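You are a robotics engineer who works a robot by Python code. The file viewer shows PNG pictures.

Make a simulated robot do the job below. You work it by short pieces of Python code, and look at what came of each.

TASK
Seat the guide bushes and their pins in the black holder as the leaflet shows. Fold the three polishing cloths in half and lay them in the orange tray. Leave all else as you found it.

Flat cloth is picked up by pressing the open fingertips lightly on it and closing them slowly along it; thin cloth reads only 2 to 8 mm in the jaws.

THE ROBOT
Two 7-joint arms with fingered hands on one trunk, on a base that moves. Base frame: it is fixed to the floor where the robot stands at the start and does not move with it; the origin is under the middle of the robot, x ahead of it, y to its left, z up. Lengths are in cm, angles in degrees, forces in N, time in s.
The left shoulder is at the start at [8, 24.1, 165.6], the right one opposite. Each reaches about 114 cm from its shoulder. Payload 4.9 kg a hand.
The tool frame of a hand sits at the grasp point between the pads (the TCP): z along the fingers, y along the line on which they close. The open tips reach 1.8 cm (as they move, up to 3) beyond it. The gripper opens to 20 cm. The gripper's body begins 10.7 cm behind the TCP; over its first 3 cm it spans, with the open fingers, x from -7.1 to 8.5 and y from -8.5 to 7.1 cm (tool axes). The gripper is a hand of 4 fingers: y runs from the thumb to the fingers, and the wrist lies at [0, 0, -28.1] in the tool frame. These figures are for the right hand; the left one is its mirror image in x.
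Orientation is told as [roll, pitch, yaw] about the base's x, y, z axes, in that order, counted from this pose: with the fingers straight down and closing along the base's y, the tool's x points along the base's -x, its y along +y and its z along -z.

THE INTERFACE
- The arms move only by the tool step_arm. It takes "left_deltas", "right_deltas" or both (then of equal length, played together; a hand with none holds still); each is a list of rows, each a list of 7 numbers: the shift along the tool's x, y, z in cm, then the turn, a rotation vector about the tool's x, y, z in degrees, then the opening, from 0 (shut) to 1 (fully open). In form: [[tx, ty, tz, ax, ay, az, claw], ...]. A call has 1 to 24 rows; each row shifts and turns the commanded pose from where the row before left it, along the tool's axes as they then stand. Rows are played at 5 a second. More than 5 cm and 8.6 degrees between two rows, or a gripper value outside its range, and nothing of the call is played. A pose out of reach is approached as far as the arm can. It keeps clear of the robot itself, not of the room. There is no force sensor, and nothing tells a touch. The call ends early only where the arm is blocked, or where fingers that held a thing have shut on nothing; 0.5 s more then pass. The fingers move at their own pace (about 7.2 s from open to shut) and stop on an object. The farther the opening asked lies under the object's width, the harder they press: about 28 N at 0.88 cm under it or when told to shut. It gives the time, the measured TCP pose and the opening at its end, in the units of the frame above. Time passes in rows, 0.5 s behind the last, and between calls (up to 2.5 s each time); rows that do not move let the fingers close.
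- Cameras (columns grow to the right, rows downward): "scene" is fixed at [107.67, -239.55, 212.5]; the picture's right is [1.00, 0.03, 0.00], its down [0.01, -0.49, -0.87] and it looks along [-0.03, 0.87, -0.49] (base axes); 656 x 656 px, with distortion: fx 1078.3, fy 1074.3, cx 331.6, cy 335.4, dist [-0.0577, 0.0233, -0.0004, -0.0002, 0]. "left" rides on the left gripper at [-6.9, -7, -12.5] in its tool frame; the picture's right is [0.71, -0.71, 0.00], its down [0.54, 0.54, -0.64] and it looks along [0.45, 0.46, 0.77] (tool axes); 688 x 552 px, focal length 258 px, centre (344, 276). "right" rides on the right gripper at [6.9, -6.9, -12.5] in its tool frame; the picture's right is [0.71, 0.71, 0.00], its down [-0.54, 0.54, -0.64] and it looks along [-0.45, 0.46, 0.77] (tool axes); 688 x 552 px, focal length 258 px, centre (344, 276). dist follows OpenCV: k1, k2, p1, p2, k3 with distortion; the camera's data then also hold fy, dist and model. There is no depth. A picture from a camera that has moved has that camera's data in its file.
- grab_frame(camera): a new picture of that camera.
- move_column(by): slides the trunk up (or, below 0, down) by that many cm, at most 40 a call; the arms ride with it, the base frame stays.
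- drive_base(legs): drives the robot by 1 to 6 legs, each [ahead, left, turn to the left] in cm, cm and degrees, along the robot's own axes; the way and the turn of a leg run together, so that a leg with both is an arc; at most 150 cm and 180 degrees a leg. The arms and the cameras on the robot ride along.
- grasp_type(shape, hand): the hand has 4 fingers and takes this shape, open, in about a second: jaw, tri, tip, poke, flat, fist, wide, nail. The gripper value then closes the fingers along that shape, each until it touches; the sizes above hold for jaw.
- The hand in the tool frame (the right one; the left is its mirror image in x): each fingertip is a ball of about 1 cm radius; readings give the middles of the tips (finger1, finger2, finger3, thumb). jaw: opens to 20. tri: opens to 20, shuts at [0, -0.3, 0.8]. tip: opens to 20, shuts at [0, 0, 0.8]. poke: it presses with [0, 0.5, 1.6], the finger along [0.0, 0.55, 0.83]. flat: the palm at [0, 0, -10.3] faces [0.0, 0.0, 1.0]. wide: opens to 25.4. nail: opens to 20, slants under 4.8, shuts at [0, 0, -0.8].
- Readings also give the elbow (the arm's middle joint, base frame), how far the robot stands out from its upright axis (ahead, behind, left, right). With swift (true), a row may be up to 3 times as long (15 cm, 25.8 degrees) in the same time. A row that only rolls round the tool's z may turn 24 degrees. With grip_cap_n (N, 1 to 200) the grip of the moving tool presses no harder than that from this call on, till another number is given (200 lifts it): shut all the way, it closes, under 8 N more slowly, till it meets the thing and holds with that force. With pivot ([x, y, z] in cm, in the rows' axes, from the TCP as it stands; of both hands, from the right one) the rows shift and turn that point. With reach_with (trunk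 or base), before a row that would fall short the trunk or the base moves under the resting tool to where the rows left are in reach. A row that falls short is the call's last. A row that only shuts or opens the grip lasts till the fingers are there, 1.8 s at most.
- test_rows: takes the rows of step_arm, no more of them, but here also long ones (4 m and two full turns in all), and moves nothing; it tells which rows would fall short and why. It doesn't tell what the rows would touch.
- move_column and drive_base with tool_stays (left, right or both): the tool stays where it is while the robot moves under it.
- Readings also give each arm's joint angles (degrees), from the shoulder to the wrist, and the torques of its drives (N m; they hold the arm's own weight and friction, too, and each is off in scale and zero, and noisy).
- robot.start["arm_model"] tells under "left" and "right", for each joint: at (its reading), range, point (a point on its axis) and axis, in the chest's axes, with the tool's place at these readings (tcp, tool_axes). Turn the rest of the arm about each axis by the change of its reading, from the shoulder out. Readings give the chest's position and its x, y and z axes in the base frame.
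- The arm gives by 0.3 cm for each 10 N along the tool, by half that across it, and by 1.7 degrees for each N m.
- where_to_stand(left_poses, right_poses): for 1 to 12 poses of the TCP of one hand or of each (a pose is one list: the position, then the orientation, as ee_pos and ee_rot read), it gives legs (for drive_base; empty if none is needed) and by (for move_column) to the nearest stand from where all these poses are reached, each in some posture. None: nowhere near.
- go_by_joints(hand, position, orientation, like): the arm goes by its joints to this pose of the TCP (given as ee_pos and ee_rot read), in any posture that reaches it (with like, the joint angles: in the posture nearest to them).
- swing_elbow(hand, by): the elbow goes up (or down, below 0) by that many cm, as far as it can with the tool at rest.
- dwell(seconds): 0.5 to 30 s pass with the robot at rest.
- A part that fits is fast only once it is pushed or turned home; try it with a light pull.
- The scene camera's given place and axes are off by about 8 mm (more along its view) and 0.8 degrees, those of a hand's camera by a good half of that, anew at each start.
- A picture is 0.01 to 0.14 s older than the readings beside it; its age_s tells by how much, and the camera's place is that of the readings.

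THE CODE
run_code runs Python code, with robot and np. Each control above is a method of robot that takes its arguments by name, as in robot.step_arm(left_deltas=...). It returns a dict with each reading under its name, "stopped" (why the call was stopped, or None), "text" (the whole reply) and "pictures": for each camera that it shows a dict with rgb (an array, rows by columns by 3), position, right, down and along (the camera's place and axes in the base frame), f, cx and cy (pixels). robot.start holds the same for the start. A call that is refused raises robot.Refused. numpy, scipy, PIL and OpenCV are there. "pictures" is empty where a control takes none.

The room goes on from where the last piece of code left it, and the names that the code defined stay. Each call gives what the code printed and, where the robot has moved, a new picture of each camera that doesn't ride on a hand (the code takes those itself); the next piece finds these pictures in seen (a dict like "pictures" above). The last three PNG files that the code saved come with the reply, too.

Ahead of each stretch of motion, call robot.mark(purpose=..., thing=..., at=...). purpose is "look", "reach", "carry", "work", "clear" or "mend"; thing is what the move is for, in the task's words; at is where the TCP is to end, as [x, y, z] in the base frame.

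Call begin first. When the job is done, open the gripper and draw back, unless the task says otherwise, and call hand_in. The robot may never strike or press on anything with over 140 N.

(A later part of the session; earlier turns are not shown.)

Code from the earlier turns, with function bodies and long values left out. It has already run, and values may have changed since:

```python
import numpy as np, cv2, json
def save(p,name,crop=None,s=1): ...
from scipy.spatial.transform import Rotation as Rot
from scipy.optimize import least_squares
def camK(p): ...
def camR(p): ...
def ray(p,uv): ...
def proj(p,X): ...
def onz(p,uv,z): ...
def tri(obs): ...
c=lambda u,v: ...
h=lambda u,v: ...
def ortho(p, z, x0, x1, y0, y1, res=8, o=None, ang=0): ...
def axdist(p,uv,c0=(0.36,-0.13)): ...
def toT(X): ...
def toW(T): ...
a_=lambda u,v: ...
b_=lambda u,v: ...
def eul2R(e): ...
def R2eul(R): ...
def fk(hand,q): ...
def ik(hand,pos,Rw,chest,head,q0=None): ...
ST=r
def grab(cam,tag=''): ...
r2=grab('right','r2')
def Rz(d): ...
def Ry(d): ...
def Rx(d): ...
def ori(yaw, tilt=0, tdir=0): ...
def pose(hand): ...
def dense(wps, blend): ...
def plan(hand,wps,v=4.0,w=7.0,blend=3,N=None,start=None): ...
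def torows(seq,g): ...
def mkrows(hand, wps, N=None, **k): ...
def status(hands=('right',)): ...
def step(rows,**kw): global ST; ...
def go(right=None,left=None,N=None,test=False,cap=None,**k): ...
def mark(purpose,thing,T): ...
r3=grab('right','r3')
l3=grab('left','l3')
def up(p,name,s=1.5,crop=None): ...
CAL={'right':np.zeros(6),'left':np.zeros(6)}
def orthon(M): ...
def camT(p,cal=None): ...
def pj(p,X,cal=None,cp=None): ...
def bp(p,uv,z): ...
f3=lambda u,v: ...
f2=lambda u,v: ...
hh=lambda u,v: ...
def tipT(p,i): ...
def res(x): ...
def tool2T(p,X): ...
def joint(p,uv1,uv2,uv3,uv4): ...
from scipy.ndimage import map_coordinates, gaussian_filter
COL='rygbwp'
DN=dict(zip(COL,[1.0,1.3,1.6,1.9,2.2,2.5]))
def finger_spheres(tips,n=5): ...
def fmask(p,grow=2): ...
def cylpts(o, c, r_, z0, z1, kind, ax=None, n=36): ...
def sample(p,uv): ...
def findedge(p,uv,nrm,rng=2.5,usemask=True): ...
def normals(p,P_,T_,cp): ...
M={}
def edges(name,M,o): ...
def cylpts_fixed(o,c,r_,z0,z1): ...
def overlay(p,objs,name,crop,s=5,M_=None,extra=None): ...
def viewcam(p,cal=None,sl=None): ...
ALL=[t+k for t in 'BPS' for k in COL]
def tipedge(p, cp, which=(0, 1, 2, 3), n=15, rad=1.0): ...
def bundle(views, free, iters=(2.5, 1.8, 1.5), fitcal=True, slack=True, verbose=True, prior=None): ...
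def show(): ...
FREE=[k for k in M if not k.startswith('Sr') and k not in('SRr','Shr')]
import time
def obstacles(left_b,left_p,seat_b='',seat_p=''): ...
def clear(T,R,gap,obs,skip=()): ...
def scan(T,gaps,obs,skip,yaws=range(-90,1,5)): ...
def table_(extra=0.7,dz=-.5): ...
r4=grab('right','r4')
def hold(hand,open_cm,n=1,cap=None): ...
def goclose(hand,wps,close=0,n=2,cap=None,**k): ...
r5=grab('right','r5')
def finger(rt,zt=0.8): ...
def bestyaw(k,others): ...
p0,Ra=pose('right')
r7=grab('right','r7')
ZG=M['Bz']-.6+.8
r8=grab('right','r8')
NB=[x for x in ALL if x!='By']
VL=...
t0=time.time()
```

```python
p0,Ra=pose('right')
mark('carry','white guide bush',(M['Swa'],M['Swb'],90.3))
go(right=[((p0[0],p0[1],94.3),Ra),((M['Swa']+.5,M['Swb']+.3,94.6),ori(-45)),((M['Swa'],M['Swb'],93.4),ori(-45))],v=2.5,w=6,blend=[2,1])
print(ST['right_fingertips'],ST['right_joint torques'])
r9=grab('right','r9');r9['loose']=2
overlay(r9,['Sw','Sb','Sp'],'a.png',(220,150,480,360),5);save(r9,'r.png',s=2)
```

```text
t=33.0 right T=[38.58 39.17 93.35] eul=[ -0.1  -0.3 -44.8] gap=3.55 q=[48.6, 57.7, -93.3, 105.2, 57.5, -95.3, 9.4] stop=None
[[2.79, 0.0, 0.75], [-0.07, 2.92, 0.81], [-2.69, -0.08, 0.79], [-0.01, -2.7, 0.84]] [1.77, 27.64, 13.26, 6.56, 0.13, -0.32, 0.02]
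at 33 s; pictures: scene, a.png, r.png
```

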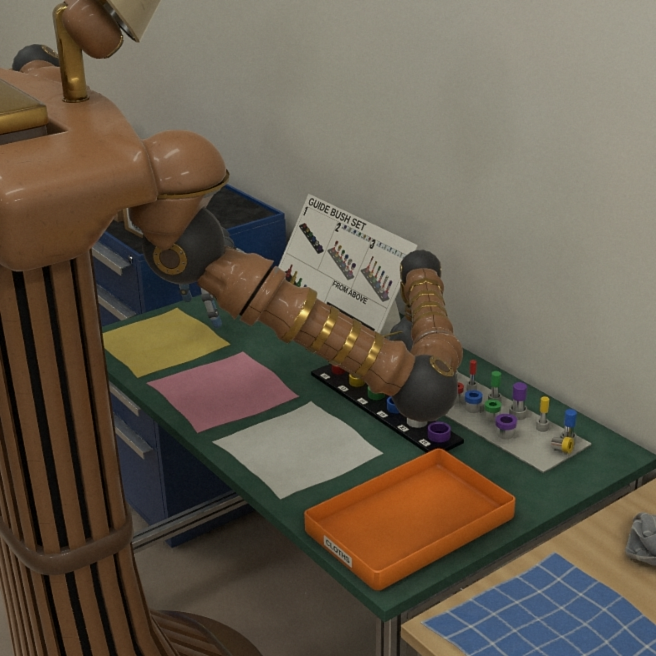

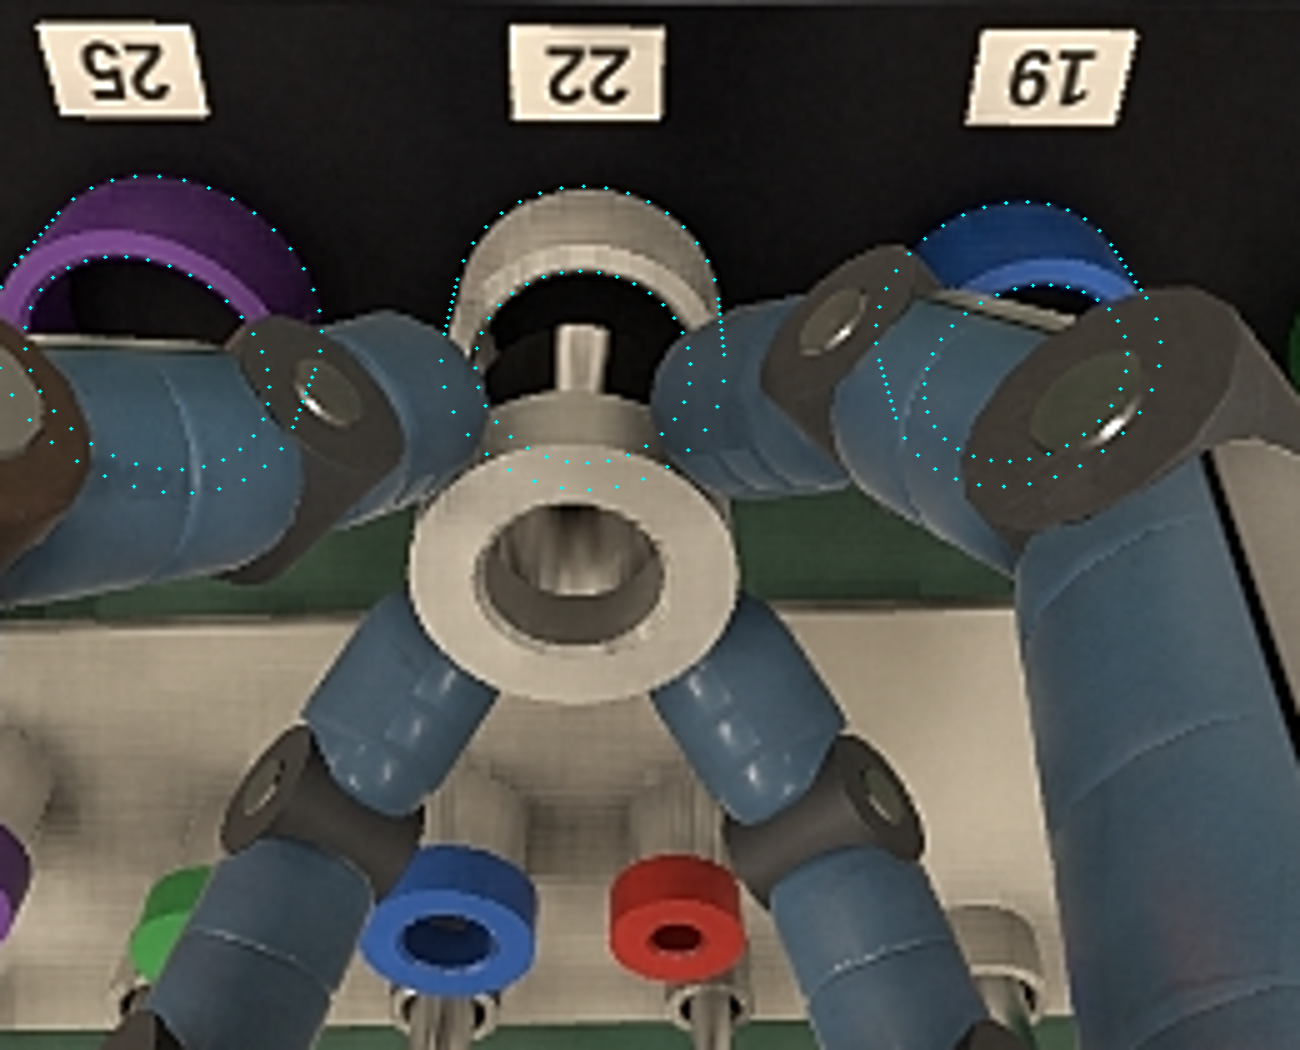

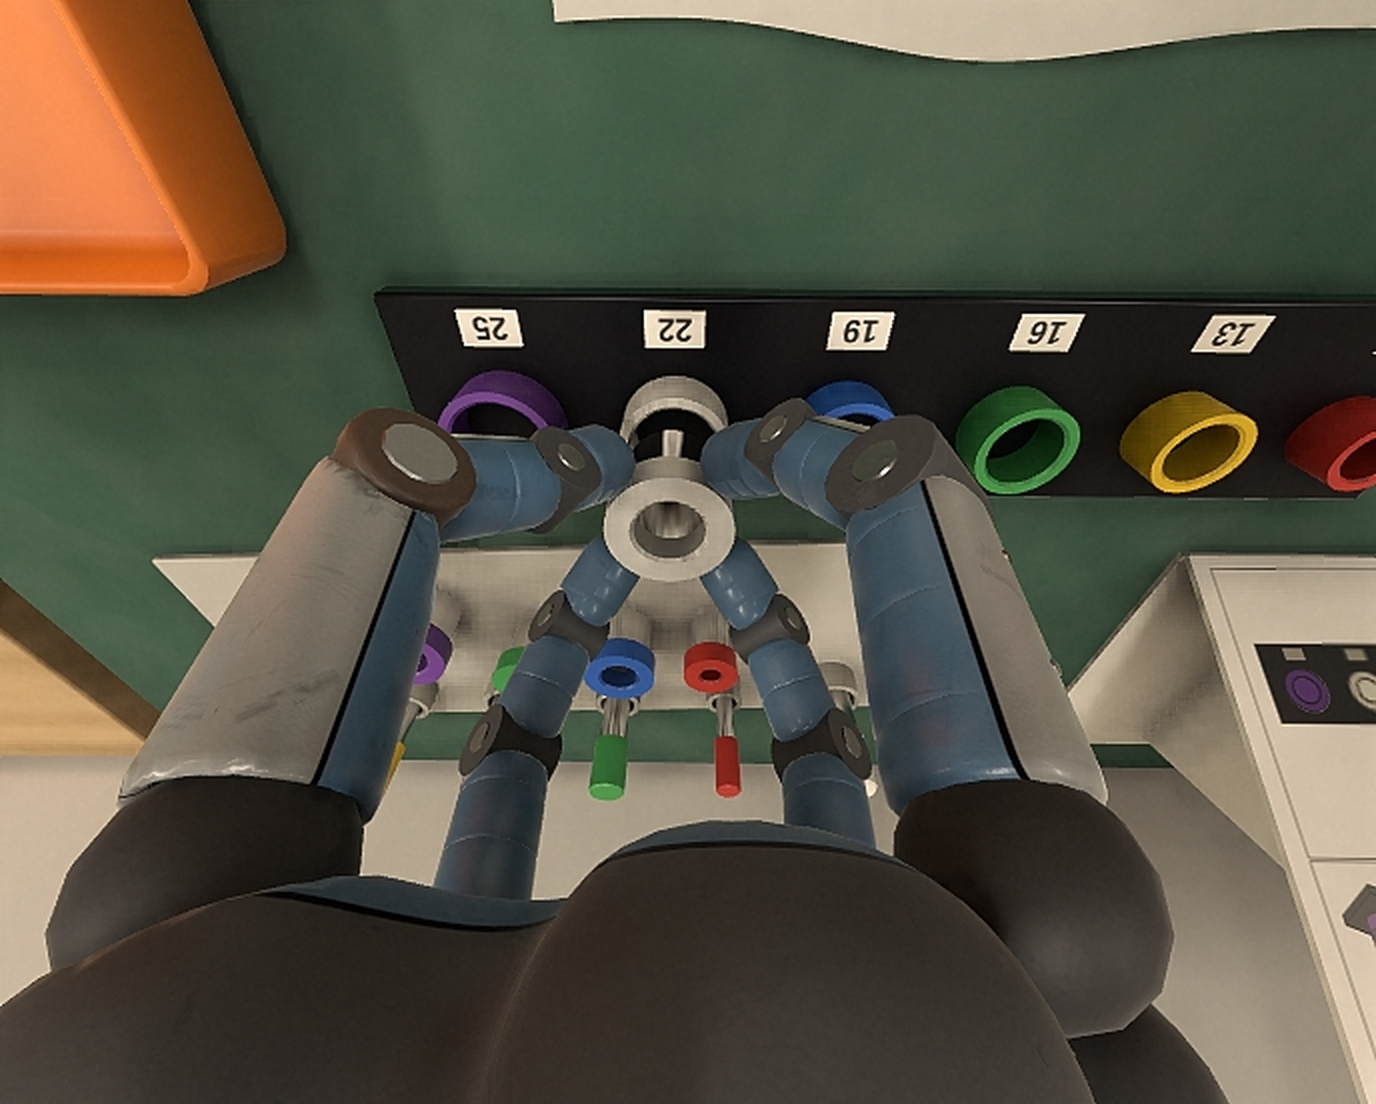

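```python
def sample(p,uv):
    if 'limg' not in p: p['limg']=gaussian_filter(((p['rgb'].astype(np.float32)/255)**GAM*255),(0.4,0.4,0))
    return np.stack([map_coordinates(p['limg'][...,k],[uv[...,1]-.5,uv[...,0]-.5],order=1,mode='nearest') for k in range(3)],-1)
GAM=1.8
def findedge(p,uv,nrm,rng=2.5,usemask=True):
    s=np.arange(-rng-.5,rng+.51,.125);I=sample(p,uv[:,None]+nrm[:,None]*s[None,:,None])
    G=np.linalg.norm(I[:,8:]-I[:,:-8],axis=2);s2=s[4:-4]
    G=gaussian_filter(G,(0,2));k=np.argmax(G*np.exp(-.5*(s2/(rng*.9))**2),1);i=np.arange(len(k))
    for it in range(6):
        kk=np.clip(k,1,len(s2)-2);k=kk+np.argmax(np.stack([G[i,kk-1],G[i,kk],G[i,kk+1]],1),1)-1
    ok=(k>0)&(k<len(s2)-1)&(G[i,k]>2.5)
    H,W=p['rgb'].shape[:2];ok&=(uv[:,0]>3)&(uv[:,0]<W-3)&(uv[:,1]>3)&(uv[:,1]<H-3)
    if usemask: ok&=fmask(p)[np.clip(uv[:,1].astype(int),0,H-1),np.clip(uv[:,0].astype(int),0,W-1)]==0
    return uv+nrm*s2[k][:,None],ok
M.update(xBR=.92,xBh=.02,xSR=1.06,xSh=.57,xPR=.15,chB=.12,chS=.12,S0a=38.56,S0b=49.37,Sda=.01,Sdb=-6.78)
def derive(M):
    for i,k in enumerate(COL):
        for t in ['BR','Bh','SR','Sh','PR']: M[t+k]=DN[k]/2+M['x'+t]
        M['S'+k+'a']=M['S0a']+(i-2.5)*M['Sda'];M['S'+k+'b']=M['S0b']+(i-2.5)*M['Sdb']
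derive(M)
def arcs(o,c,r_,z,a0,a1,n):
    ph=np.arctan2(o[1]-c[1],o[0]-c[0]);t=ph+np.radians(np.linspace(a0,a1,n))
    return np.stack([c[0]+r_*np.cos(t),c[1]+r_*np.sin(t),np.full_like(t,z)],1),np.stack([-np.sin(t),np.cos(t),0*t],1)
def cat(E): return np.concatenate([e[0] for e in E]),np.concatenate([e[1] for e in E])
def opar(n):
    t,k=n[0],n[1];S=['S0a','S0b','Sda','Sdb']
    return {'B':[n+'a',n+'b','Bz','Bc','xBR','xBh','chB'],'S':S+['Sz','Sz0','xSR','xSh','chS'],'P':[n+'a',n+'b','Pz','Pc','xPR'],
            'D':S+['Dz'+k,'Bc','xBR','xBh','chB'],'Q':S+['Qz'+k,'Pc','xPR'],'s':S+['Sz0','xSR'],'t':['tipr']}[t]
def edges(name,M,o):
    t,k=name[0],name[1];d=DN[k]/2;i=COL.index(k)
    c=np.array([M[name+'a'],M[name+'b']]) if t in 'BP' else np.array([M['S0a']+(i-2.5)*M['Sda'],M['S0b']+(i-2.5)*M['Sdb']])
    if t in 'BD':
        z=M['Bz'] if t=='B' else M['Dz'+k]
        return cat([cylpts_fixed(o,c,d+M['xBR'],z-M['Bc'],z),arcs(o,c,d+M['xBR'],z,-60,60,10),arcs(o,c,d+M['xBh'],z-M['chB'],100,260,12)])
    if t=='S': return cat([cylpts_fixed(o,c,d+M['xSR'],M['Sz0'],M['Sz']),arcs(o,c,d+M['xSR'],M['Sz'],-60,60,10),arcs(o,c,d+M['xSh'],M['Sz']-M['chS'],100,260,12)])
    if t=='s': return arcs(o,c,d+M['xSR'],M['Sz0'],-70,70,20)
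    z=M['Pz'] if t=='P' else M['Qz'+k]
    return cylpts_fixed(o,c,d+M['xPR'],z-M['Pc'],z)
def bundle(views,free,iters=(2.5,1.8,1.5),fitcal=True,verbose=True,psd=.5):
    cam=views[0][0]['cam'];nf=len(free);N=6+nf+6*len(views);m0=np.array([M[k] for k in free])
    for rng in iters:
        obs=[]
        for vi,(p,objs,tips) in enumerate(views):
            p.setdefault('slack',np.zeros(6));cp=viewcam(p)
            for n in objs+(['tips'] if tips else []):
                c2=cp if n!='tips' else camT(p)
                P_,T_=edges(n,M,cp[0]) if n!='tips' else tipedge(p,c2,tips,rad=M['tipr'])
                if ((P_-cp[0])@cp[1][:,2]).min()<2: continue
                uv,nr=normals(p,P_,T_,c2);e,ok=findedge(p,uv,nr,rng+(1 if n=='tips' else 0),n!='tips')
                if ok.sum()>5: obs.append((vi,n,e,nr,ok))
        for gn in range(3):
            H=np.zeros((N,N));g=np.zeros(N);det=[]
            for vi,n,e,nr,ok in obs:
                p,_,tips=views[vi];c6=CAL[cam]+(p['slack'] if n!='tips' else 0);cp=camT(p,c6)
                pts_=lambda M_:(edges(n,M_,cp[0]) if n!='tips' else tipedge(p,cp,tips,rad=M_['tipr']))[0]
                rs=lambda P_,cp_:((pj(p,P_,cp=cp_)-e)*nr).sum(1)[ok]
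                P_=pts_(M);d=rs(P_,cp);J=np.zeros((len(d),N))
                for j in range(6):
                    J[:,j]=(rs(P_,camT(p,c6+np.eye(6)[j]*1e-3))-d)/1e-3
                    if n!='tips': J[:,6+nf+6*vi+j]=J[:,j]
                for k in opar(n):
                    if k in free: M_=dict(M);M_[k]+=1e-3;J[:,6+free.index(k)]=(rs(pts_(M_),cp)-d)/1e-3
                w=((.45 if n!='tips' else .2)/.35)**2/(1+(d/.5)**2);H+=J.T@(J*w[:,None]);g+=J.T@(w*d);det.append((p.get('tag'),n,len(d),round(float(np.median(np.abs(d))),2)))
            pw=np.r_[1/np.array([.5,.5,.5,.4,.4,.4])**2 if fitcal else np.full(6,1e9),np.full(nf,1/psd**2),np.concatenate([1/(np.array([.06,.06,.06,.04,.04,.04])*p.get('loose',2))**2 for p,_,_ in views])]
            xp=np.r_[CAL[cam] if fitcal else np.zeros(6),np.array([M[k] for k in free])-m0,np.concatenate([p['slack'] for p,_,_ in views])]
            H+=np.diag(pw);dx=-np.linalg.solve(H,g+pw*xp)
            CAL[cam]=CAL[cam]+dx[:6]
            for j,k in enumerate(free): M[k]+=dx[6+j]
            for vi,(p,_,_) in enumerate(views): p['slack']=p['slack']+dx[6+nf+6*vi:12+nf+6*vi]
    derive(M);sd=np.sqrt(np.diag(np.linalg.inv(H)))
    if verbose:
        if fitcal: print('cal',CAL[cam],'sd',sd[:6])
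        print('med',np.median([x[3] for x in det]),[x for x in det if x[3]>.45])
        for p,_,_ in views: print(p.get('tag'),p['slack'])
    return dict(zip(free,sd[6:6+nf]))
def show():
    for t in 'BPS':
        print(t,'  '.join(f"{k}:({M[t+k+'a']:.2f},{M[t+k+'b']:.2f})" for k in COL))
    print({k:round(float(M[k]),3) for k in M if k in ['Bz','Bc','Sz','Sz0','Pz','Pc','tipr','Sda','Sdb'] or k[0] in 'xcDQ'})
VL=[(r9,[x for x in NB if x not in('Bw','Sw')]+['sw'],None)]+VL
FREE=[t+k+x for t in 'BP' for k in COL for x in 'ab' if t+k!='By']+['Bz','Bc','Sz','Sz0','Pz','Pc','tipr','xBR','xBh','xSR','xSh','xPR','chB','chS','S0a','S0b','Sda','Sdb']
t0=time.time();sd=bundle(VL,FREE);show();print(time.time()-t0)
overlay(r9,ALL,'a.png',(0,100,688,420),2);
```

```text
cal [-0.55  0.02 -0.38  0.74 -0.01 -0.18] sd [0.08 0.08 0.09 0.03 0.03 0.08]
med 0.13 [('r7', 'tips', 60, 0.52), ('r3', 'tips', 60, 0.65), ('r2', 'tips', 27, 0.51)]
r9 [-0.05  0.03  0.01  0.02 -0.03 -0.04]
r8 [-0.02 -0.   -0.02 -0.05 -0.01 -0.01]
r5 [ 0.05  0.   -0.02  0.02 -0.01 -0.02]
r7 [-0.01 -0.02 -0.02 -0.04  0.01  0.02]
r4 [ 0.03  0.01  0.    0.02 -0.02  0.02]
r3 [-0.02 -0.03 -0.01  0.05 -0.02 -0.02]
r2 [ 0.03 -0.05  0.01 -0.04 -0.   -0.02]
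B r:(51.53,41.11)  y:(50.95,18.02)  g:(52.42,31.02)  b:(51.76,36.18)  w:(49.23,46.56)  p:(50.37,24.96)
P r:(57.12,42.21)  y:(58.08,21.82)  g:(57.44,35.42)  b:(58.41,15.01)  w:(56.81,49.01)  p:(57.77,28.62)
S r:(38.52,66.46)  y:(38.54,59.66)  g:(38.56,52.86)  b:(38.58,46.06)  w:(38.60,39.26)  p:(38.62,32.46)
{'Bz': 89.332, 'Bc': 1.2, 'Sz': 88.155, 'Sz0': 86.151, 'Pz': 92.866, 'Pc': 2.943, 'tipr': 0.991, 'xBR': 0.947, 'xBh': 0.033, 'xSR': 1.061, 'xSh': 0.603, 'xPR': 0.194, 'chB': 0.118, 'chS': 0.131, 'Sda': 0.021, 'Sdb': -6.801}
1.252004623413086
at 33 s; pictures: a.png
```

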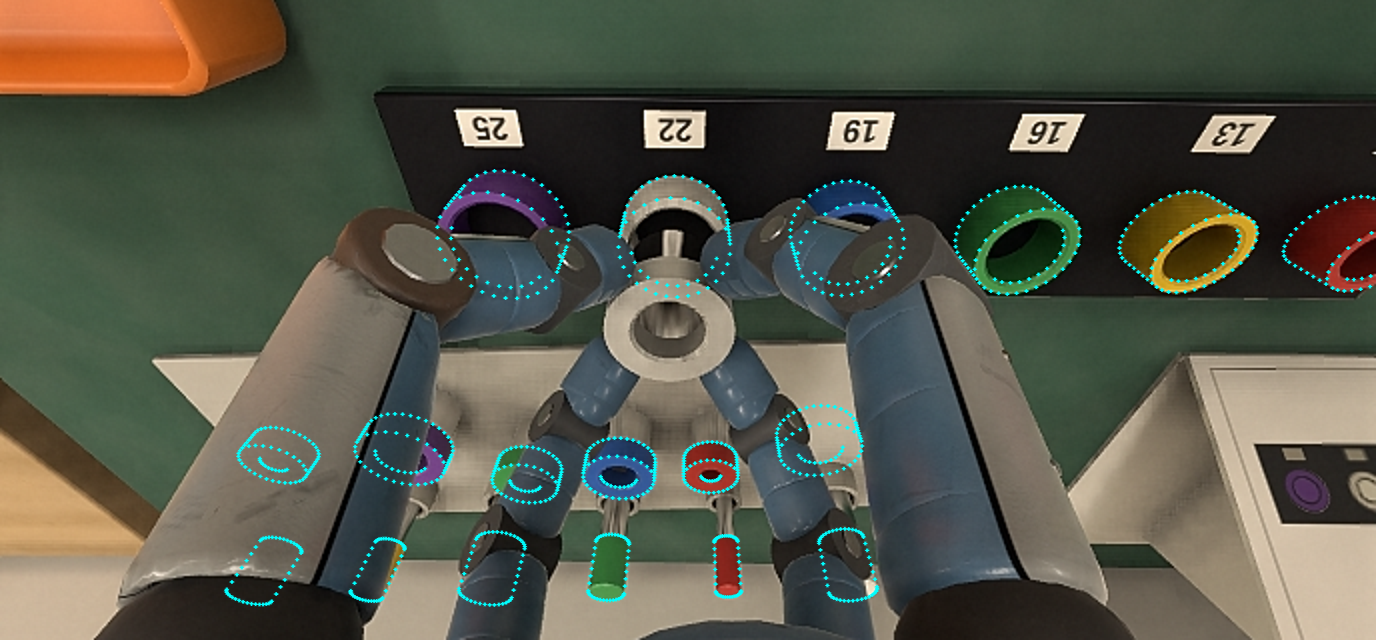

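```python
M['BL']=4.0;M['xBb']=.55
def heldmodel(kind,k,x,o):
    # x: top centre(3), tilt(2, deg about a and b)
    Rl=Rot.from_rotvec(np.radians([x[3],x[4],0])).as_matrix();ol=(o-x[:3])@Rl;c=np.zeros(2);d=DN[k]/2
    if kind=='B':
        R_=d+M['xBR'];hw=np.degrees(np.arcsin(min(1,max(.25,(R_+.75)*.707-1.1)/R_)))
        E=[arcs(ol,c,R_,0,0,354,60),arcs(ol,c,R_,-M['Bc'],-hw,hw,10),arcs(ol,c,d+M['xBh'],-M['chB'],100,260,14),arcs(ol,c,d+M['xBh'],-M['Bc'],140,220,8)]
        if k=='r': E=E[:3]
    else:
        R_=d+M['xPR'];E=[arcs(ol,c,R_,0,0,354,50),arcs(ol,c,R_,-M['Pc'],-15,15,8)]
    P_,T_=cat(E);return P_@Rl.T+x[:3],T_@Rl.T
def fitheld(p,kind,k,x0,iters=(3.5,2,1.5),tsd=3.):
    cp=viewcam(p);x=np.array(x0,float)
    for rng in iters:
        P_,T_=heldmodel(kind,k,x,cp[0]);uv,nr=normals(p,P_,T_,cp);e,ok=findedge(p,uv,nr,rng,False)
        def f(x):
            d=((pj(p,heldmodel(kind,k,x,cp[0])[0],cp=cp)-e)*nr).sum(1)[ok]/.3
            return np.r_[.6*np.sign(d)*np.sqrt(2*np.log1p(d*d/2)),(x-x0)/[.5,.5,.3,tsd,tsd]]
        s=least_squares(f,x);x=s.x
    sd=np.sqrt(np.diag(np.linalg.inv(s.jac.T@s.jac)));ax=Rot.from_rotvec(np.radians([x[3],x[4],0])).apply([0,0,1.])
    print('held top',x[:3],'tilt',x[3:],'sd',sd,'res',np.median(np.abs(s.fun[:-5])).round(2),ok.sum())
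    return x,ax
p0,Ra=pose('right')
x,ax=fitheld(r9,'B','w',[p0[0],p0[1],p0[2]-.1,0,0])
print('bottom',x[:3]-4*ax,'socket',M['Swa'],M['Swb'],'tcp',p0)
cp=viewcam(r9);ex=np.r_[heldmodel('B','w',x,cp[0])[0],arcs(cp[0],(x[:3]-4*ax)[:2],1.1+.45,x[2]-4,-60,60,20)[0]]
overlay(r9,['sw'],'a.png',(285,180,385,300),10,extra=ex);
def tri2(obs):
    A_=np.zeros((3,3));b=np.zeros(3)
    for p,uv in obs:
        o,R=viewcam(p);v=R@np.array([(uv[0]-p['cx'])/p['f'],(uv[1]-p['cy'])/p['f'],1]);v/=np.linalg.norm(v);Mx=np.eye(3)-np.outer(v,v);A_+=Mx;b+=Mx@o
    X=np.linalg.solve(A_,b);return X,[np.linalg.norm(pj(p,X,cp=viewcam(p))-uv).round(1) for p,uv in obs]
print('mat corner',tri2([(r3,f3(48,90)),(r2,f2(238,61)),(r4,hh(507,305)),(r5,hh(452,357)),(r9,hh(151,558))]))
```

```text
held top [38.6  39.25 93.3 ] tilt [-0.86 -0.36] sd [0.03 0.01 0.04 0.45 0.38] res 0.25 91
bottom [38.62 39.19 89.3 ] socket 38.60058494953306 39.25777327411266 tcp [38.58 39.17 93.35]
mat corner (array([47.09, 11.03, 85.36]), [np.float64(0.8), np.float64(0.2), np.float64(0.5), np.float64(0.4), np.float64(0.5)])
at 33 s; pictures: a.png
```

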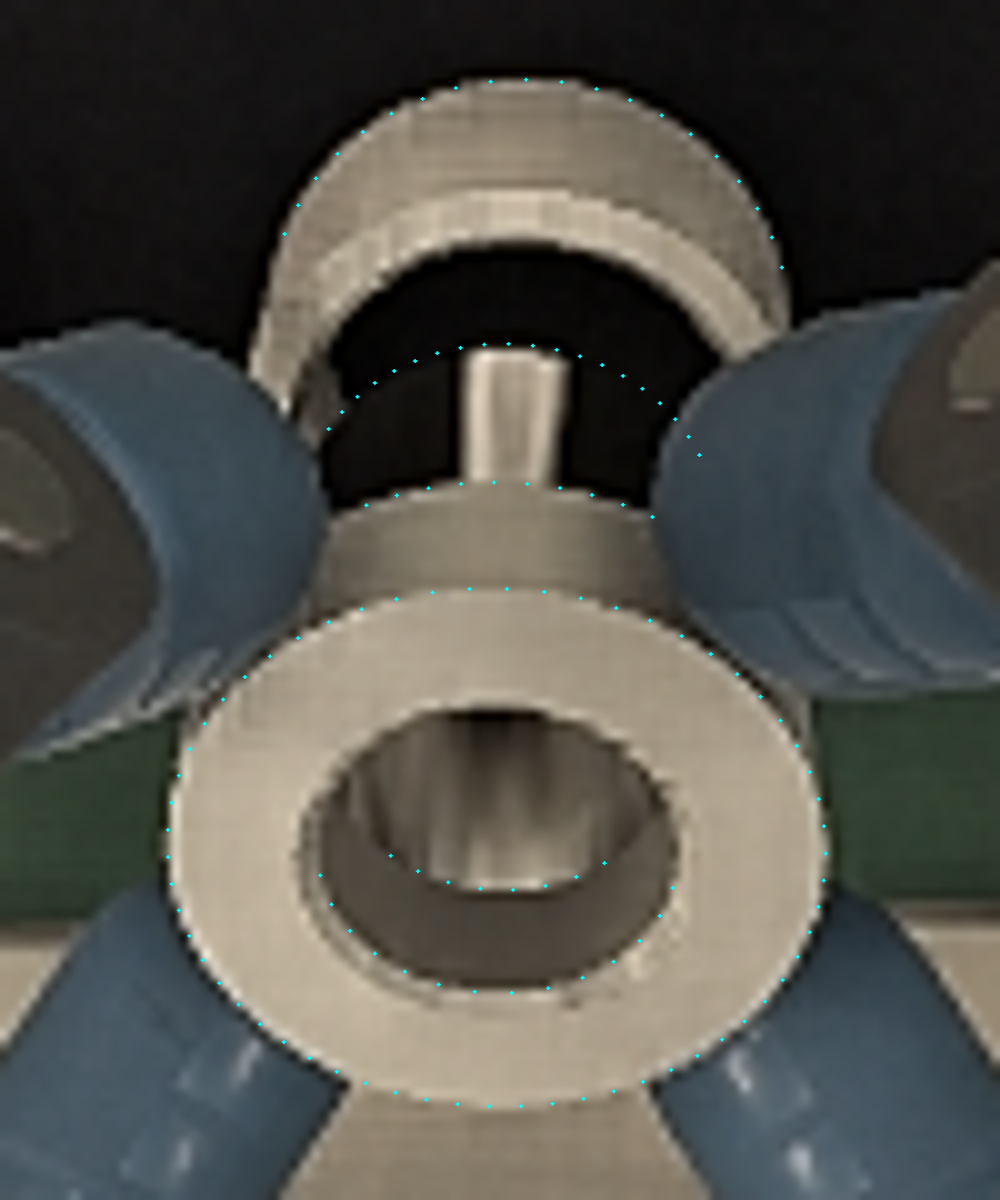

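```python
mark('work','white guide bush',(M['Swa'],M['Swb'],90.0))
p0,Ra=pose('right');T=p0+[-.01,.05,0]
go(right=[((T[0],T[1],92.6),Ra),((T[0],T[1],89.95),Ra)],v=.7,blend=.2)
print(ST['right_fingertips'],ST['right_joint torques'])
r10=grab('right','r10')
bundle([(r10,[x for x in NB if x not in('Bw','Sw')]+['sw'],None)],[],fitcal=False)
p0,Ra=pose('right')
x,ax=fitheld(r10,'B','w',[p0[0],p0[1],p0[2]+.1,0,0])
overlay(r10,['sw'],'a.png',(285,180,385,300),10,extra=heldmodel('B','w',x,viewcam(r10)[0])[0]);
```

```text
t=34.4 right T=[38.54 39.2  90.04] eul=[ -0.1  -0.3 -44.8] gap=3.52 q=[48.7, 56.3, -95.6, 102.7, 55.5, -92.4, 8.3] stop=None
[[2.83, -0.05, 0.83], [0.07, 2.84, 0.72], [-2.73, -0.03, 0.92], [-0.02, -2.74, 0.82]] [0.97, 26.24, 12.8, 6.49, 0.34, -0.15, 0.12]
med 0.13 []
r10 [-0.    0.02  0.01  0.03 -0.01 -0.03]
held top [38.58 39.26 89.99] tilt [-0.37 -0.18] sd [0.03 0.01 0.04 0.44 0.36] res 0.23 91
at 34 s; pictures: scene, a.png
```

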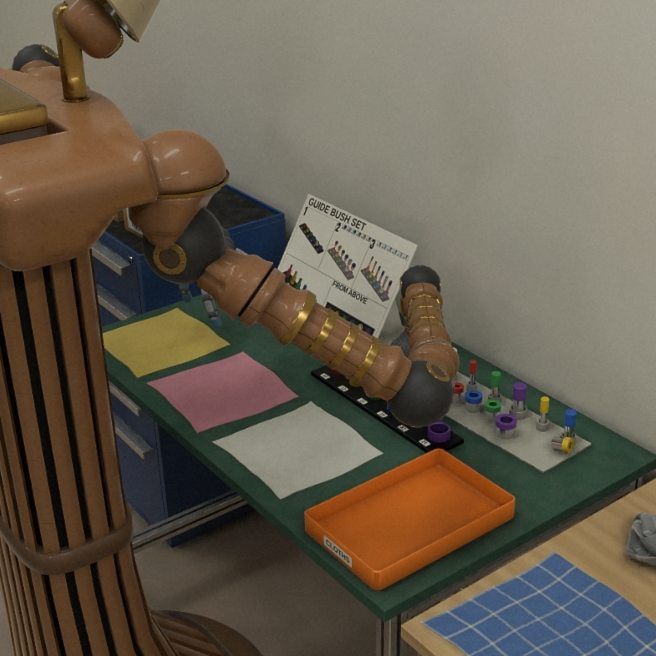

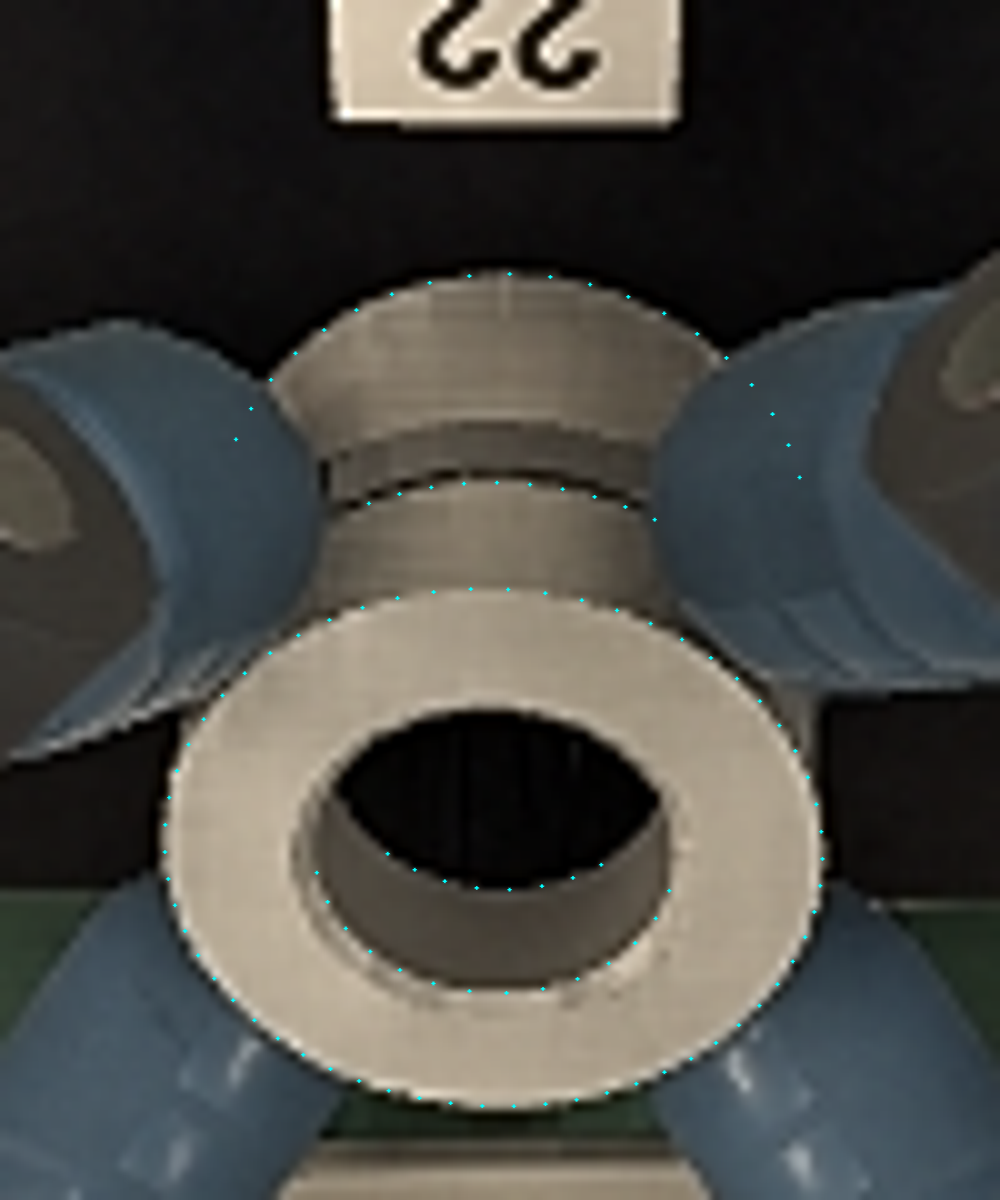

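```python
step({'right':[[0,0,.2,0,0,0,0]]*2})
print(ST['right_fingertips'],ST['right_joint torques'])
r11=grab('right','r11')
bundle([(r11,[x for x in NB if x not in('Bw','Sw')]+['sw'],None)],[],fitcal=False)
p0,Ra=pose('right')
x,ax=fitheld(r11,'B','w',[p0[0],p0[1],p0[2]+.1,0,0])
overlay(r11,['sw'],'a.png',(285,180,385,300),10,extra=heldmodel('B','w',x,viewcam(r11)[0])[0]);
```

```text
t=34.9 right T=[38.54 39.17 89.94] eul=[  0.   -0.3 -44.8] gap=3.54 q=[48.8, 56.2, -95.7, 102.5, 55.4, -92.2, 8.2] stop=None
[[2.84, -0.01, 0.85], [0.07, 2.84, 0.72], [-2.73, -0.03, 0.92], [-0.01, -2.61, 0.78]] [1.97, 23.42, 9.21, 4.52, 0.09, -0.16, 0.02]
med 0.13 []
r11 [-0.01  0.01  0.02  0.03 -0.02 -0.03]
held top [38.57 39.23 90.01] tilt [-0.32  0.14] sd [0.03 0.01 0.04 0.43 0.37] res 0.24 91
at 35 s; pictures: scene, a.png
```

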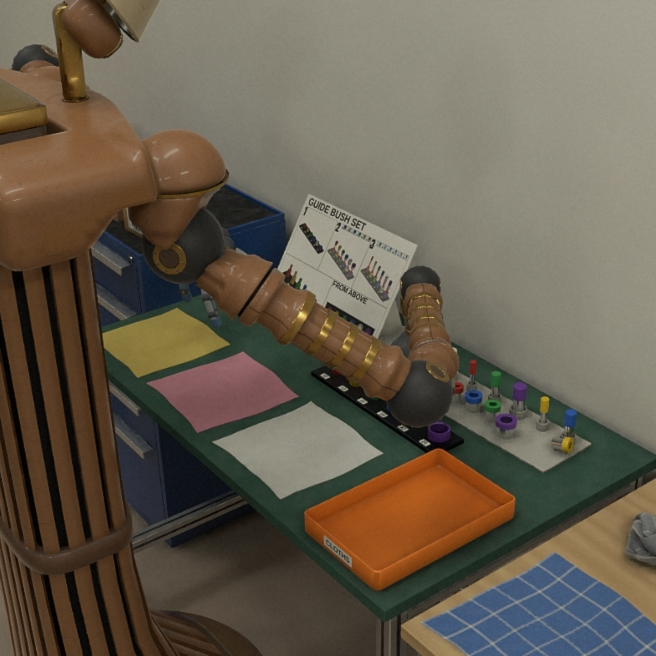

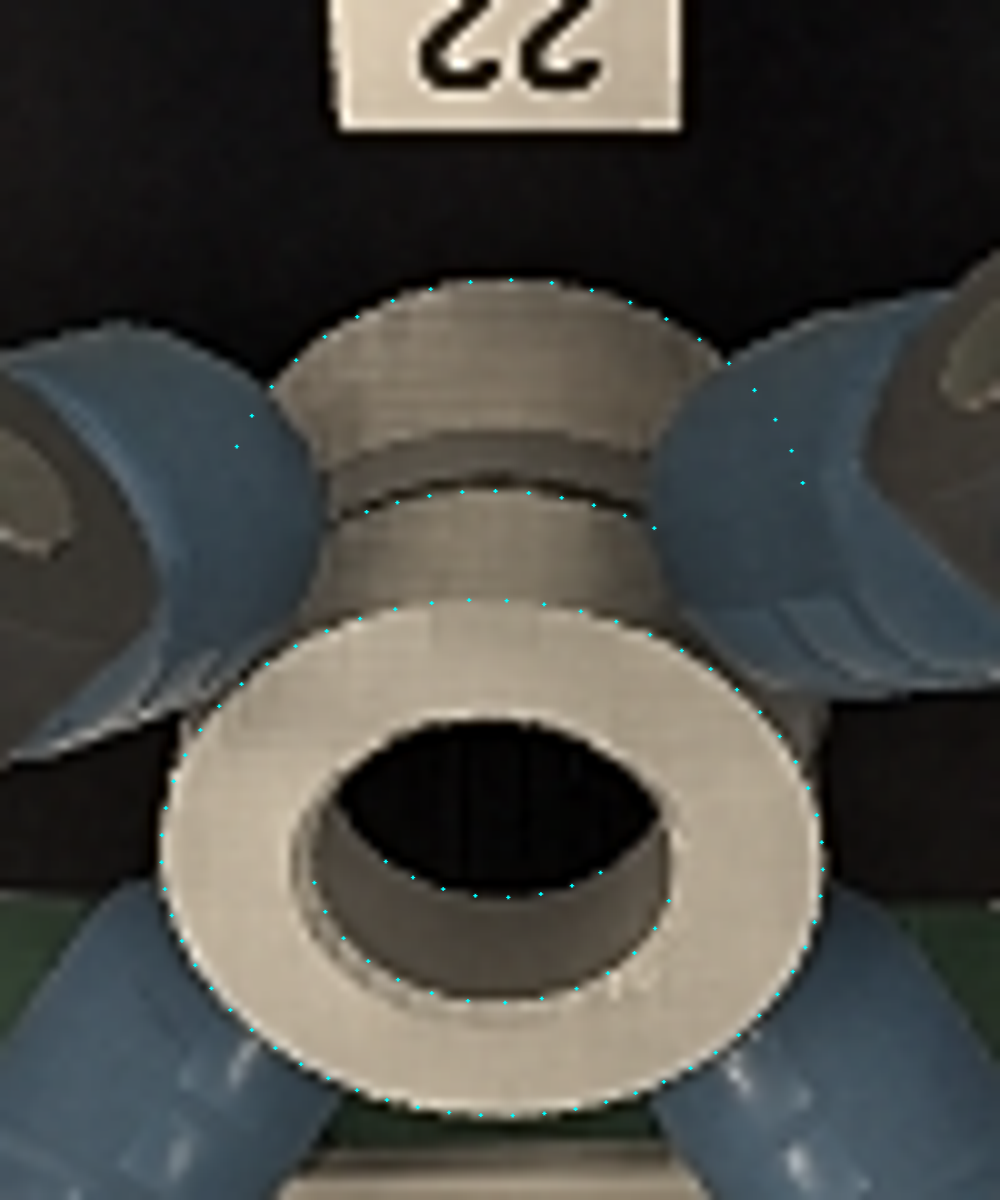

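```python
cp=viewcam(r7);ex=np.concatenate([arcs(cp[0],(M['S'+k+'a'],M['S'+k+'b']),DN[k]/2+M['xSh'],z,100,260,20)[0] for k in 'bgy' for z in (86.15,)])
q=dict(r7);q['rgb']=(255*(r7['rgb']/255.)**.5).astype(np.uint8)
overlay(q,[],'a.png',(370,10,600,220),5,extra=ex);
up(l3,'b.png',10,(300,250,450,330))
up(r7,'c.png',8,(590,330,688,480))
```

```text
at 35 s; pictures: a.png, b.png, c.png
```

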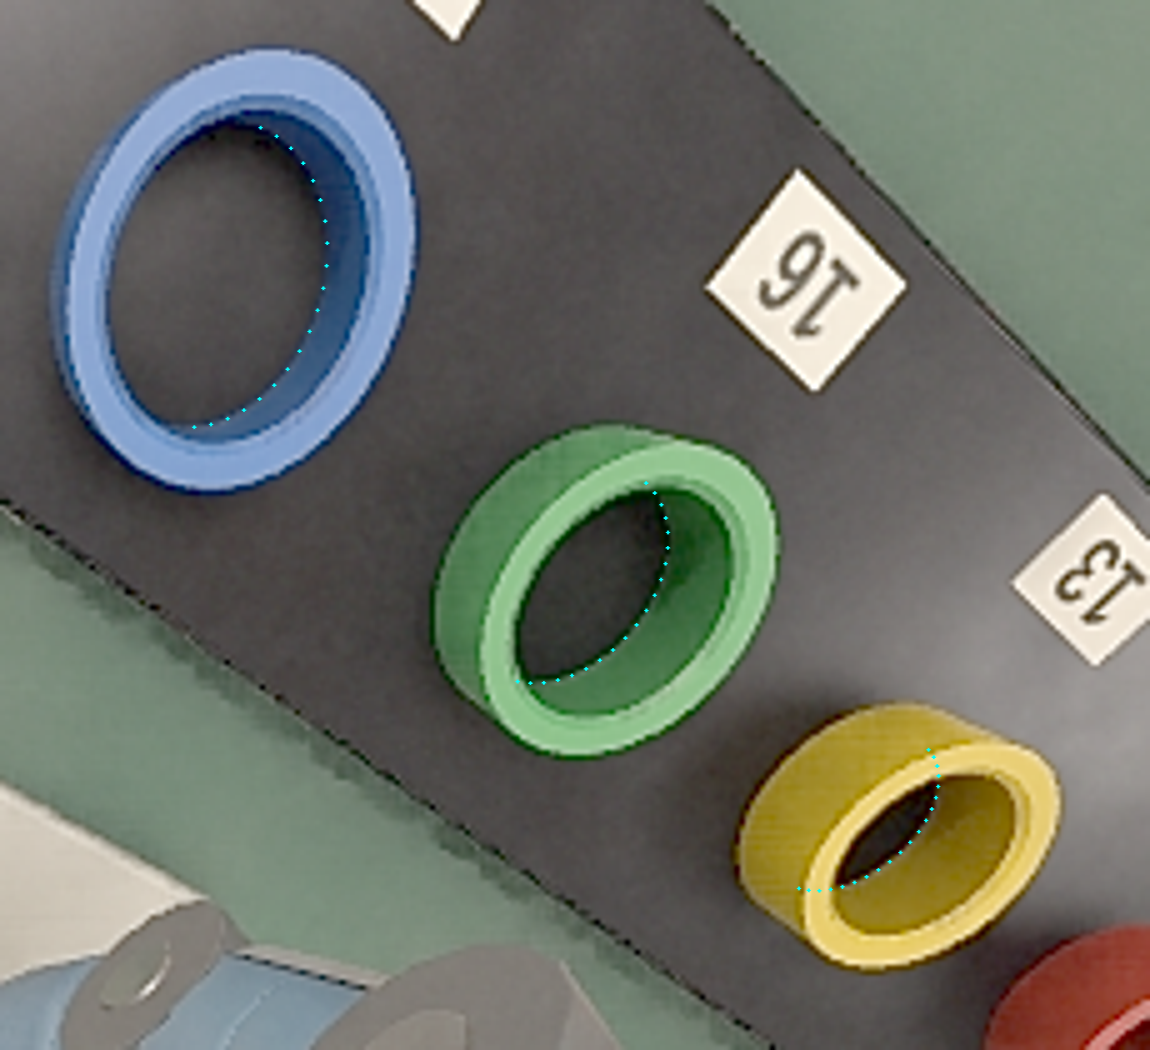

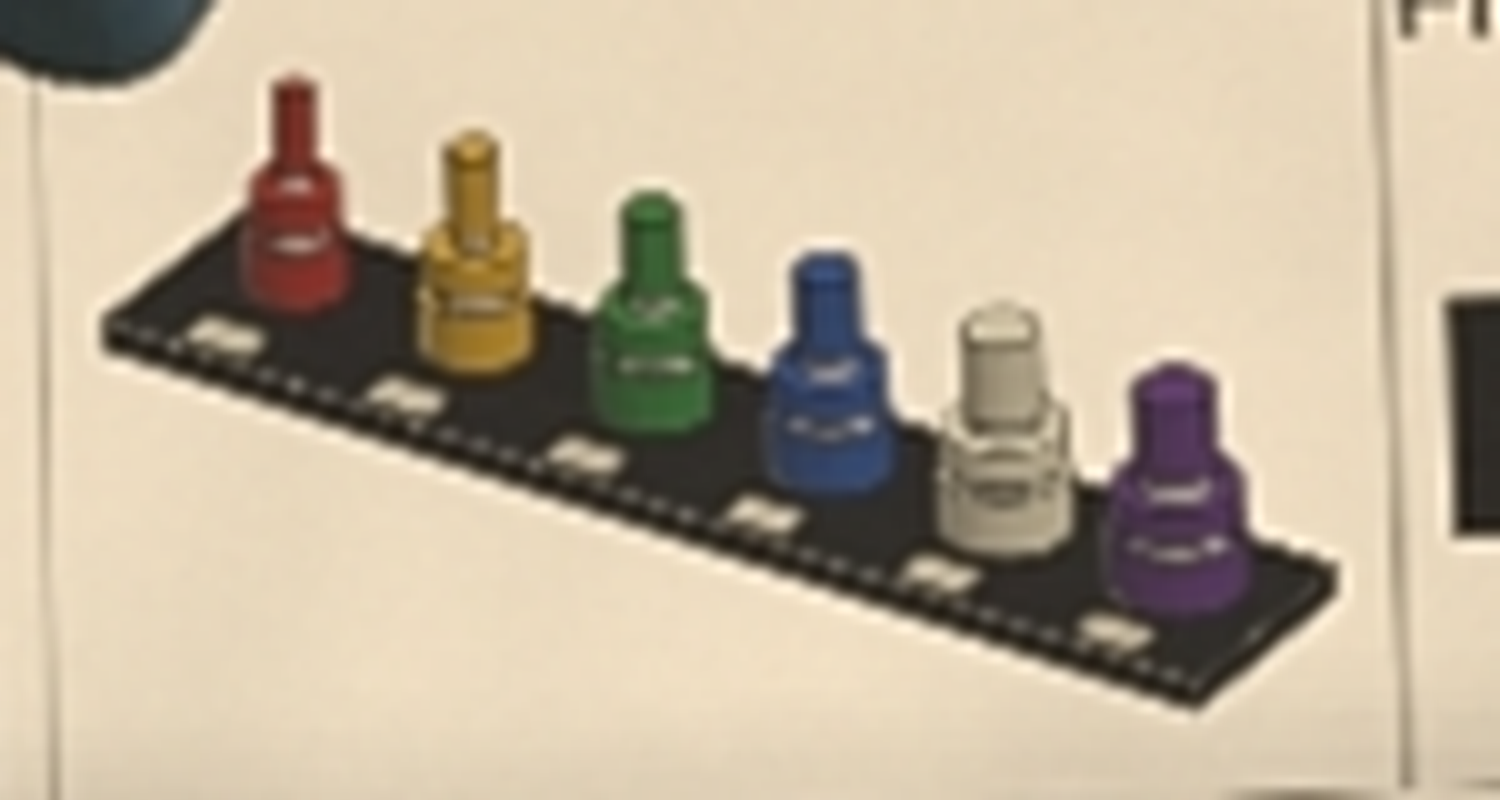

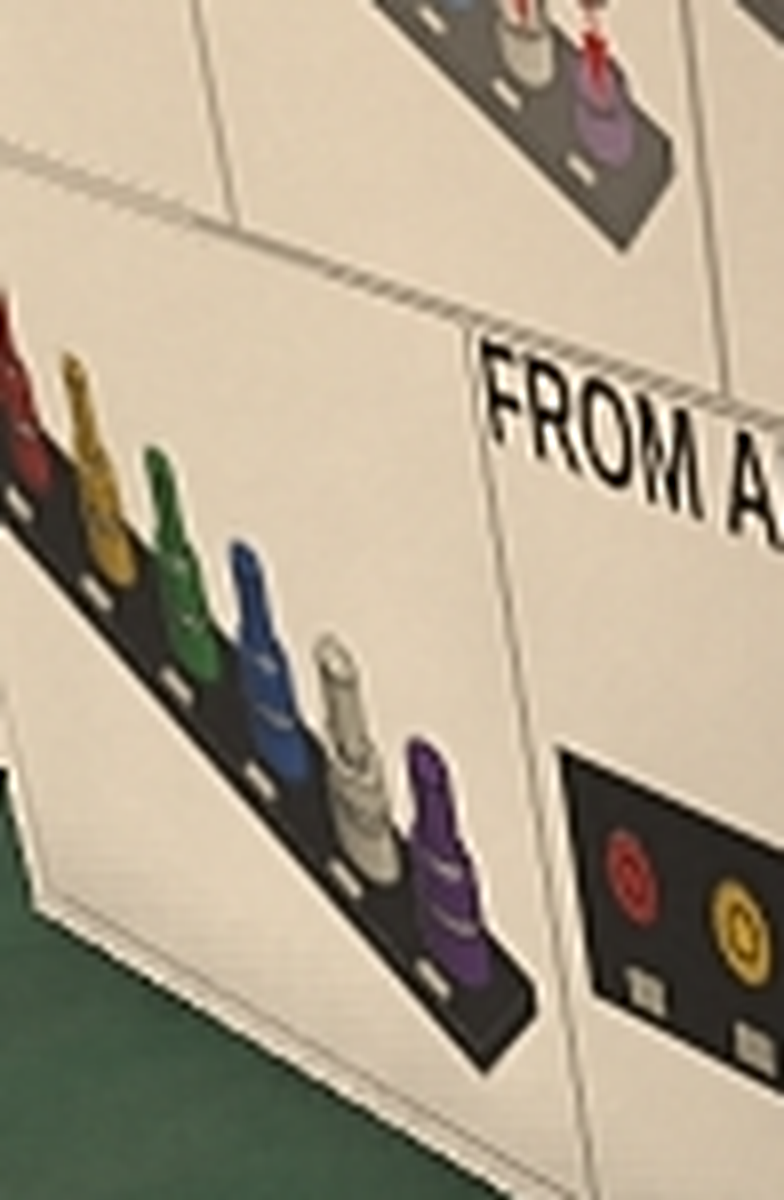

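```python
step({'right':[[0,0,-.4,0,0,0,0]]*2})
print(ST['right_fingertips'],ST['right_joint torques'])
r12=grab('right','r12')
bundle([(r12,[x for x in NB if x not in('Bw','Sw')]+['sw'],None)],[],fitcal=False)
p0,Ra=pose('right')
x,ax=fitheld(r12,'B','w',[p0[0],p0[1],p0[2]-.05,0,0])
```

```text
t=35.8 right T=[38.56 39.17 90.41] eul=[ -0.1  -0.3 -44.8] gap=3.54 q=[48.8, 56.4, -95.4, 103.0, 55.7, -92.8, 8.4] stop=None
[[2.77, 0.02, 0.93], [0.07, 2.84, 0.72], [-2.73, -0.03, 0.92], [-0.01, -2.61, 0.78]] [1.17, 26.37, 12.67, 7.14, 0.24, -0.24, 0.02]
med 0.12 []
r12 [ 0.03  0.03 -0.    0.04 -0.03 -0.02]
held top [38.57 39.25 90.33] tilt [-0.34 -0.07] sd [0.03 0.01 0.04 0.44 0.37] res 0.24 91
at 36 s; pictures: scene
```

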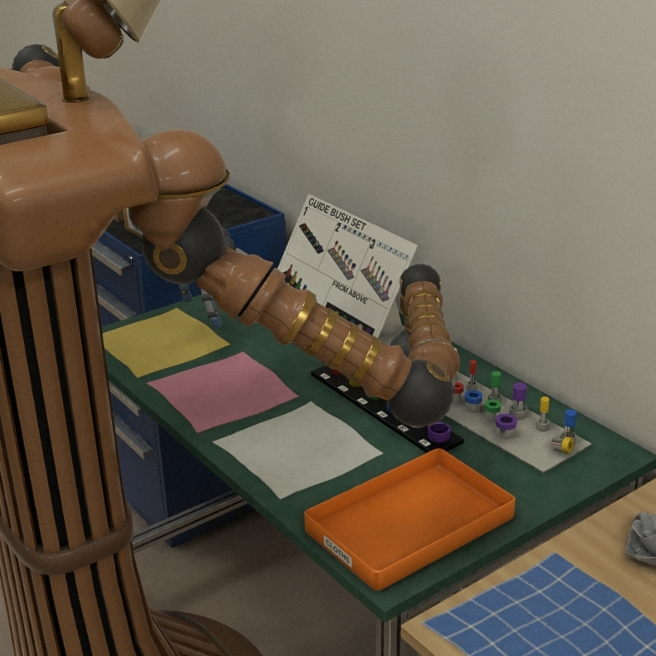

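```python
def finger_spheres(tips,n=5,rad=[1.35,1.3,1.2,1.0]):
    out=[]
    for t in tips:
        rt=np.hypot(t[0],t[1]);u=np.array(t[:2])/rt;F=finger(rt,t[2])
        for k in range(3):
            for s in np.linspace(0,1,n+1):
                q=F[k]*(1-s)+F[k+1]*s;out.append([u[0]*q[0],u[1]*q[0],q[1],rad[k]*(1-s)+rad[k+1]*s])
    return np.array(out)
def clear(T,R,gap,obs,skip=()):
    rt=gap/2+1;S=finger_spheres([[rt,0,.8],[0,rt,.8],[-rt,0,.8],[0,-rt,.8]],6,[1.25,1.2,1.1,1.0]);C=np.array(T)+S[:,:3]@R.T;best=(9,'')
    for a,b,r_,z,n in obs:
        if n in skip: continue
        dr=np.hypot(C[:,0]-a,C[:,1]-b)-r_;dz=C[:,2]-z
        d=(np.where((dr>0)&(dz>0),np.hypot(dr,dz),np.maximum(dr,dz))-S[:,3]).min()
        if d<best[0]: best=(round(float(d),2),n)
    return best
ZG=M['Bz']-.6+.8
def pickyaw(k,others,seat='',yaws=np.arange(-90,1,1.),extra=.6):
    T=(M['B'+k+'a'],M['B'+k+'b'],ZG);D=2*M['BR'+k]
    o=scan(T,(D-.4,D+extra),obstacles(others,COL,seat),(),yaws);i=int(np.argmax([x[0] for x in o]));return k,float(yaws[i]),o[i]
for od in ['brgp','rbgp','pgbr','bgpr']:
    print([pickyaw(k,od[i+1:]) for i,k in enumerate(od)])
```

```text
[('b', -32.0, (0.2, 'Pr')), ('r', -22.0, (1.22, 'Pw')), ('g', -73.0, (0.59, 'Pg')), ('p', -1.0, (1.21, 'Py'))]
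[('r', -36.0, (0.16, 'Bb')), ('b', -32.0, (0.2, 'Pr')), ('g', -73.0, (0.59, 'Pg')), ('p', -1.0, (1.21, 'Py'))]
[('p', -82.0, (0.29, 'Pp')), ('g', -61.0, (-0.78, 'Bb')), ('b', -53.0, (0.31, 'Br')), ('r', -22.0, (1.22, 'Pw'))]
[('b', -32.0, (0.2, 'Pr')), ('g', -73.0, (0.59, 'Pg')), ('p', -1.0, (1.21, 'Py')), ('r', -22.0, (1.22, 'Pw'))]
at 36 s; pictures: none, as the robot has not moved
```

```python
mark('work','white guide bush',(M['Swa'],M['Swb'],89.9))
step({'right':[[0,0,.3,0,0,0,0]]*2+[[0,0,0,0,0,0,4.8/20]]})
seated='w';todo='brgp';M['Dzw']=90.05
def static(): return ['B'+k for k in todo]+['P'+k for k in pins]+[('S' if k not in seated+inhand else 's')+k for k in COL]+['D'+k for k in seated if k not in pinned+inhand]+['Q'+k for k in pinned]
pins=COL;pinned='';inhand=''
def tohover(k,yaw,extra=.6,zh=95.3):
    global inhand
    inhand=''
    p0,Ra=pose('right');g=2*M['BR'+k]+extra;T=np.array([M['B'+k+'a'],M['B'+k+'b'],zh])
    mark('reach',NAME[k]+' guide bush',(T[0],T[1],ZG))
    go(right=[((p0[0],p0[1],93),Ra),((T[0]*.7+p0[0]*.3,T[1]*.7+p0[1]*.3,zh+.5),ori(yaw),g),(T,ori(yaw),g)],v=3.5,blend=[1.5,3])
    p=grab('right','h'+k)
    bundle([(p,static(),None)],['B'+k+'a','B'+k+'b']+['Dz'+j for j in seated],fitcal=False,psd=.1);show()
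    overlay(p,static(),'a.png',(0,0,688,420),2);return p
NAME=dict(r='red',y='yellow',g='green',b='blue',w='white',p='purple')
hb=tohover('b',-32)
```

```text
t=37.4 right T=[38.57 39.22 89.76] eul=[ -0.1  -0.3 -44.8] gap=4.76 q=[48.7, 56.0, -95.7, 102.4, 55.2, -92.3, 8.1] stop=None
t=39.1 right T=[51.71 36.13 95.39] eul=[  0.    0.  -32.1] gap=4.24 q=[37.9, 65.6, -86.8, 82.0, 65.3, -89.4, -15.7] stop=None
med 0.13 [('hb', 'Dw', 34, 0.5)]
hb [-0.02 -0.02 -0.   -0.   -0.01 -0.  ]
B r:(51.53,41.11)  y:(50.95,18.02)  g:(52.42,31.02)  b:(51.76,36.19)  w:(49.23,46.56)  p:(50.37,24.96)
P r:(57.12,42.21)  y:(58.08,21.82)  g:(57.44,35.42)  b:(58.41,15.01)  w:(56.81,49.01)  p:(57.77,28.62)
S r:(38.52,66.46)  y:(38.54,59.66)  g:(38.56,52.86)  b:(38.58,46.06)  w:(38.60,39.26)  p:(38.62,32.46)
{'Bz': 89.332, 'Bc': 1.2, 'Sz': 88.155, 'Sz0': 86.151, 'Pz': 92.866, 'Pc': 2.943, 'tipr': 0.991, 'xBR': 0.947, 'xBh': 0.033, 'xSR': 1.061, 'xSh': 0.603, 'xPR': 0.194, 'chB': 0.118, 'chS': 0.131, 'Sda': 0.021, 'Sdb': -6.801, 'xBb': 0.55, 'Dzw': 90.014}
at 39 s; pictures: scene, a.png
```

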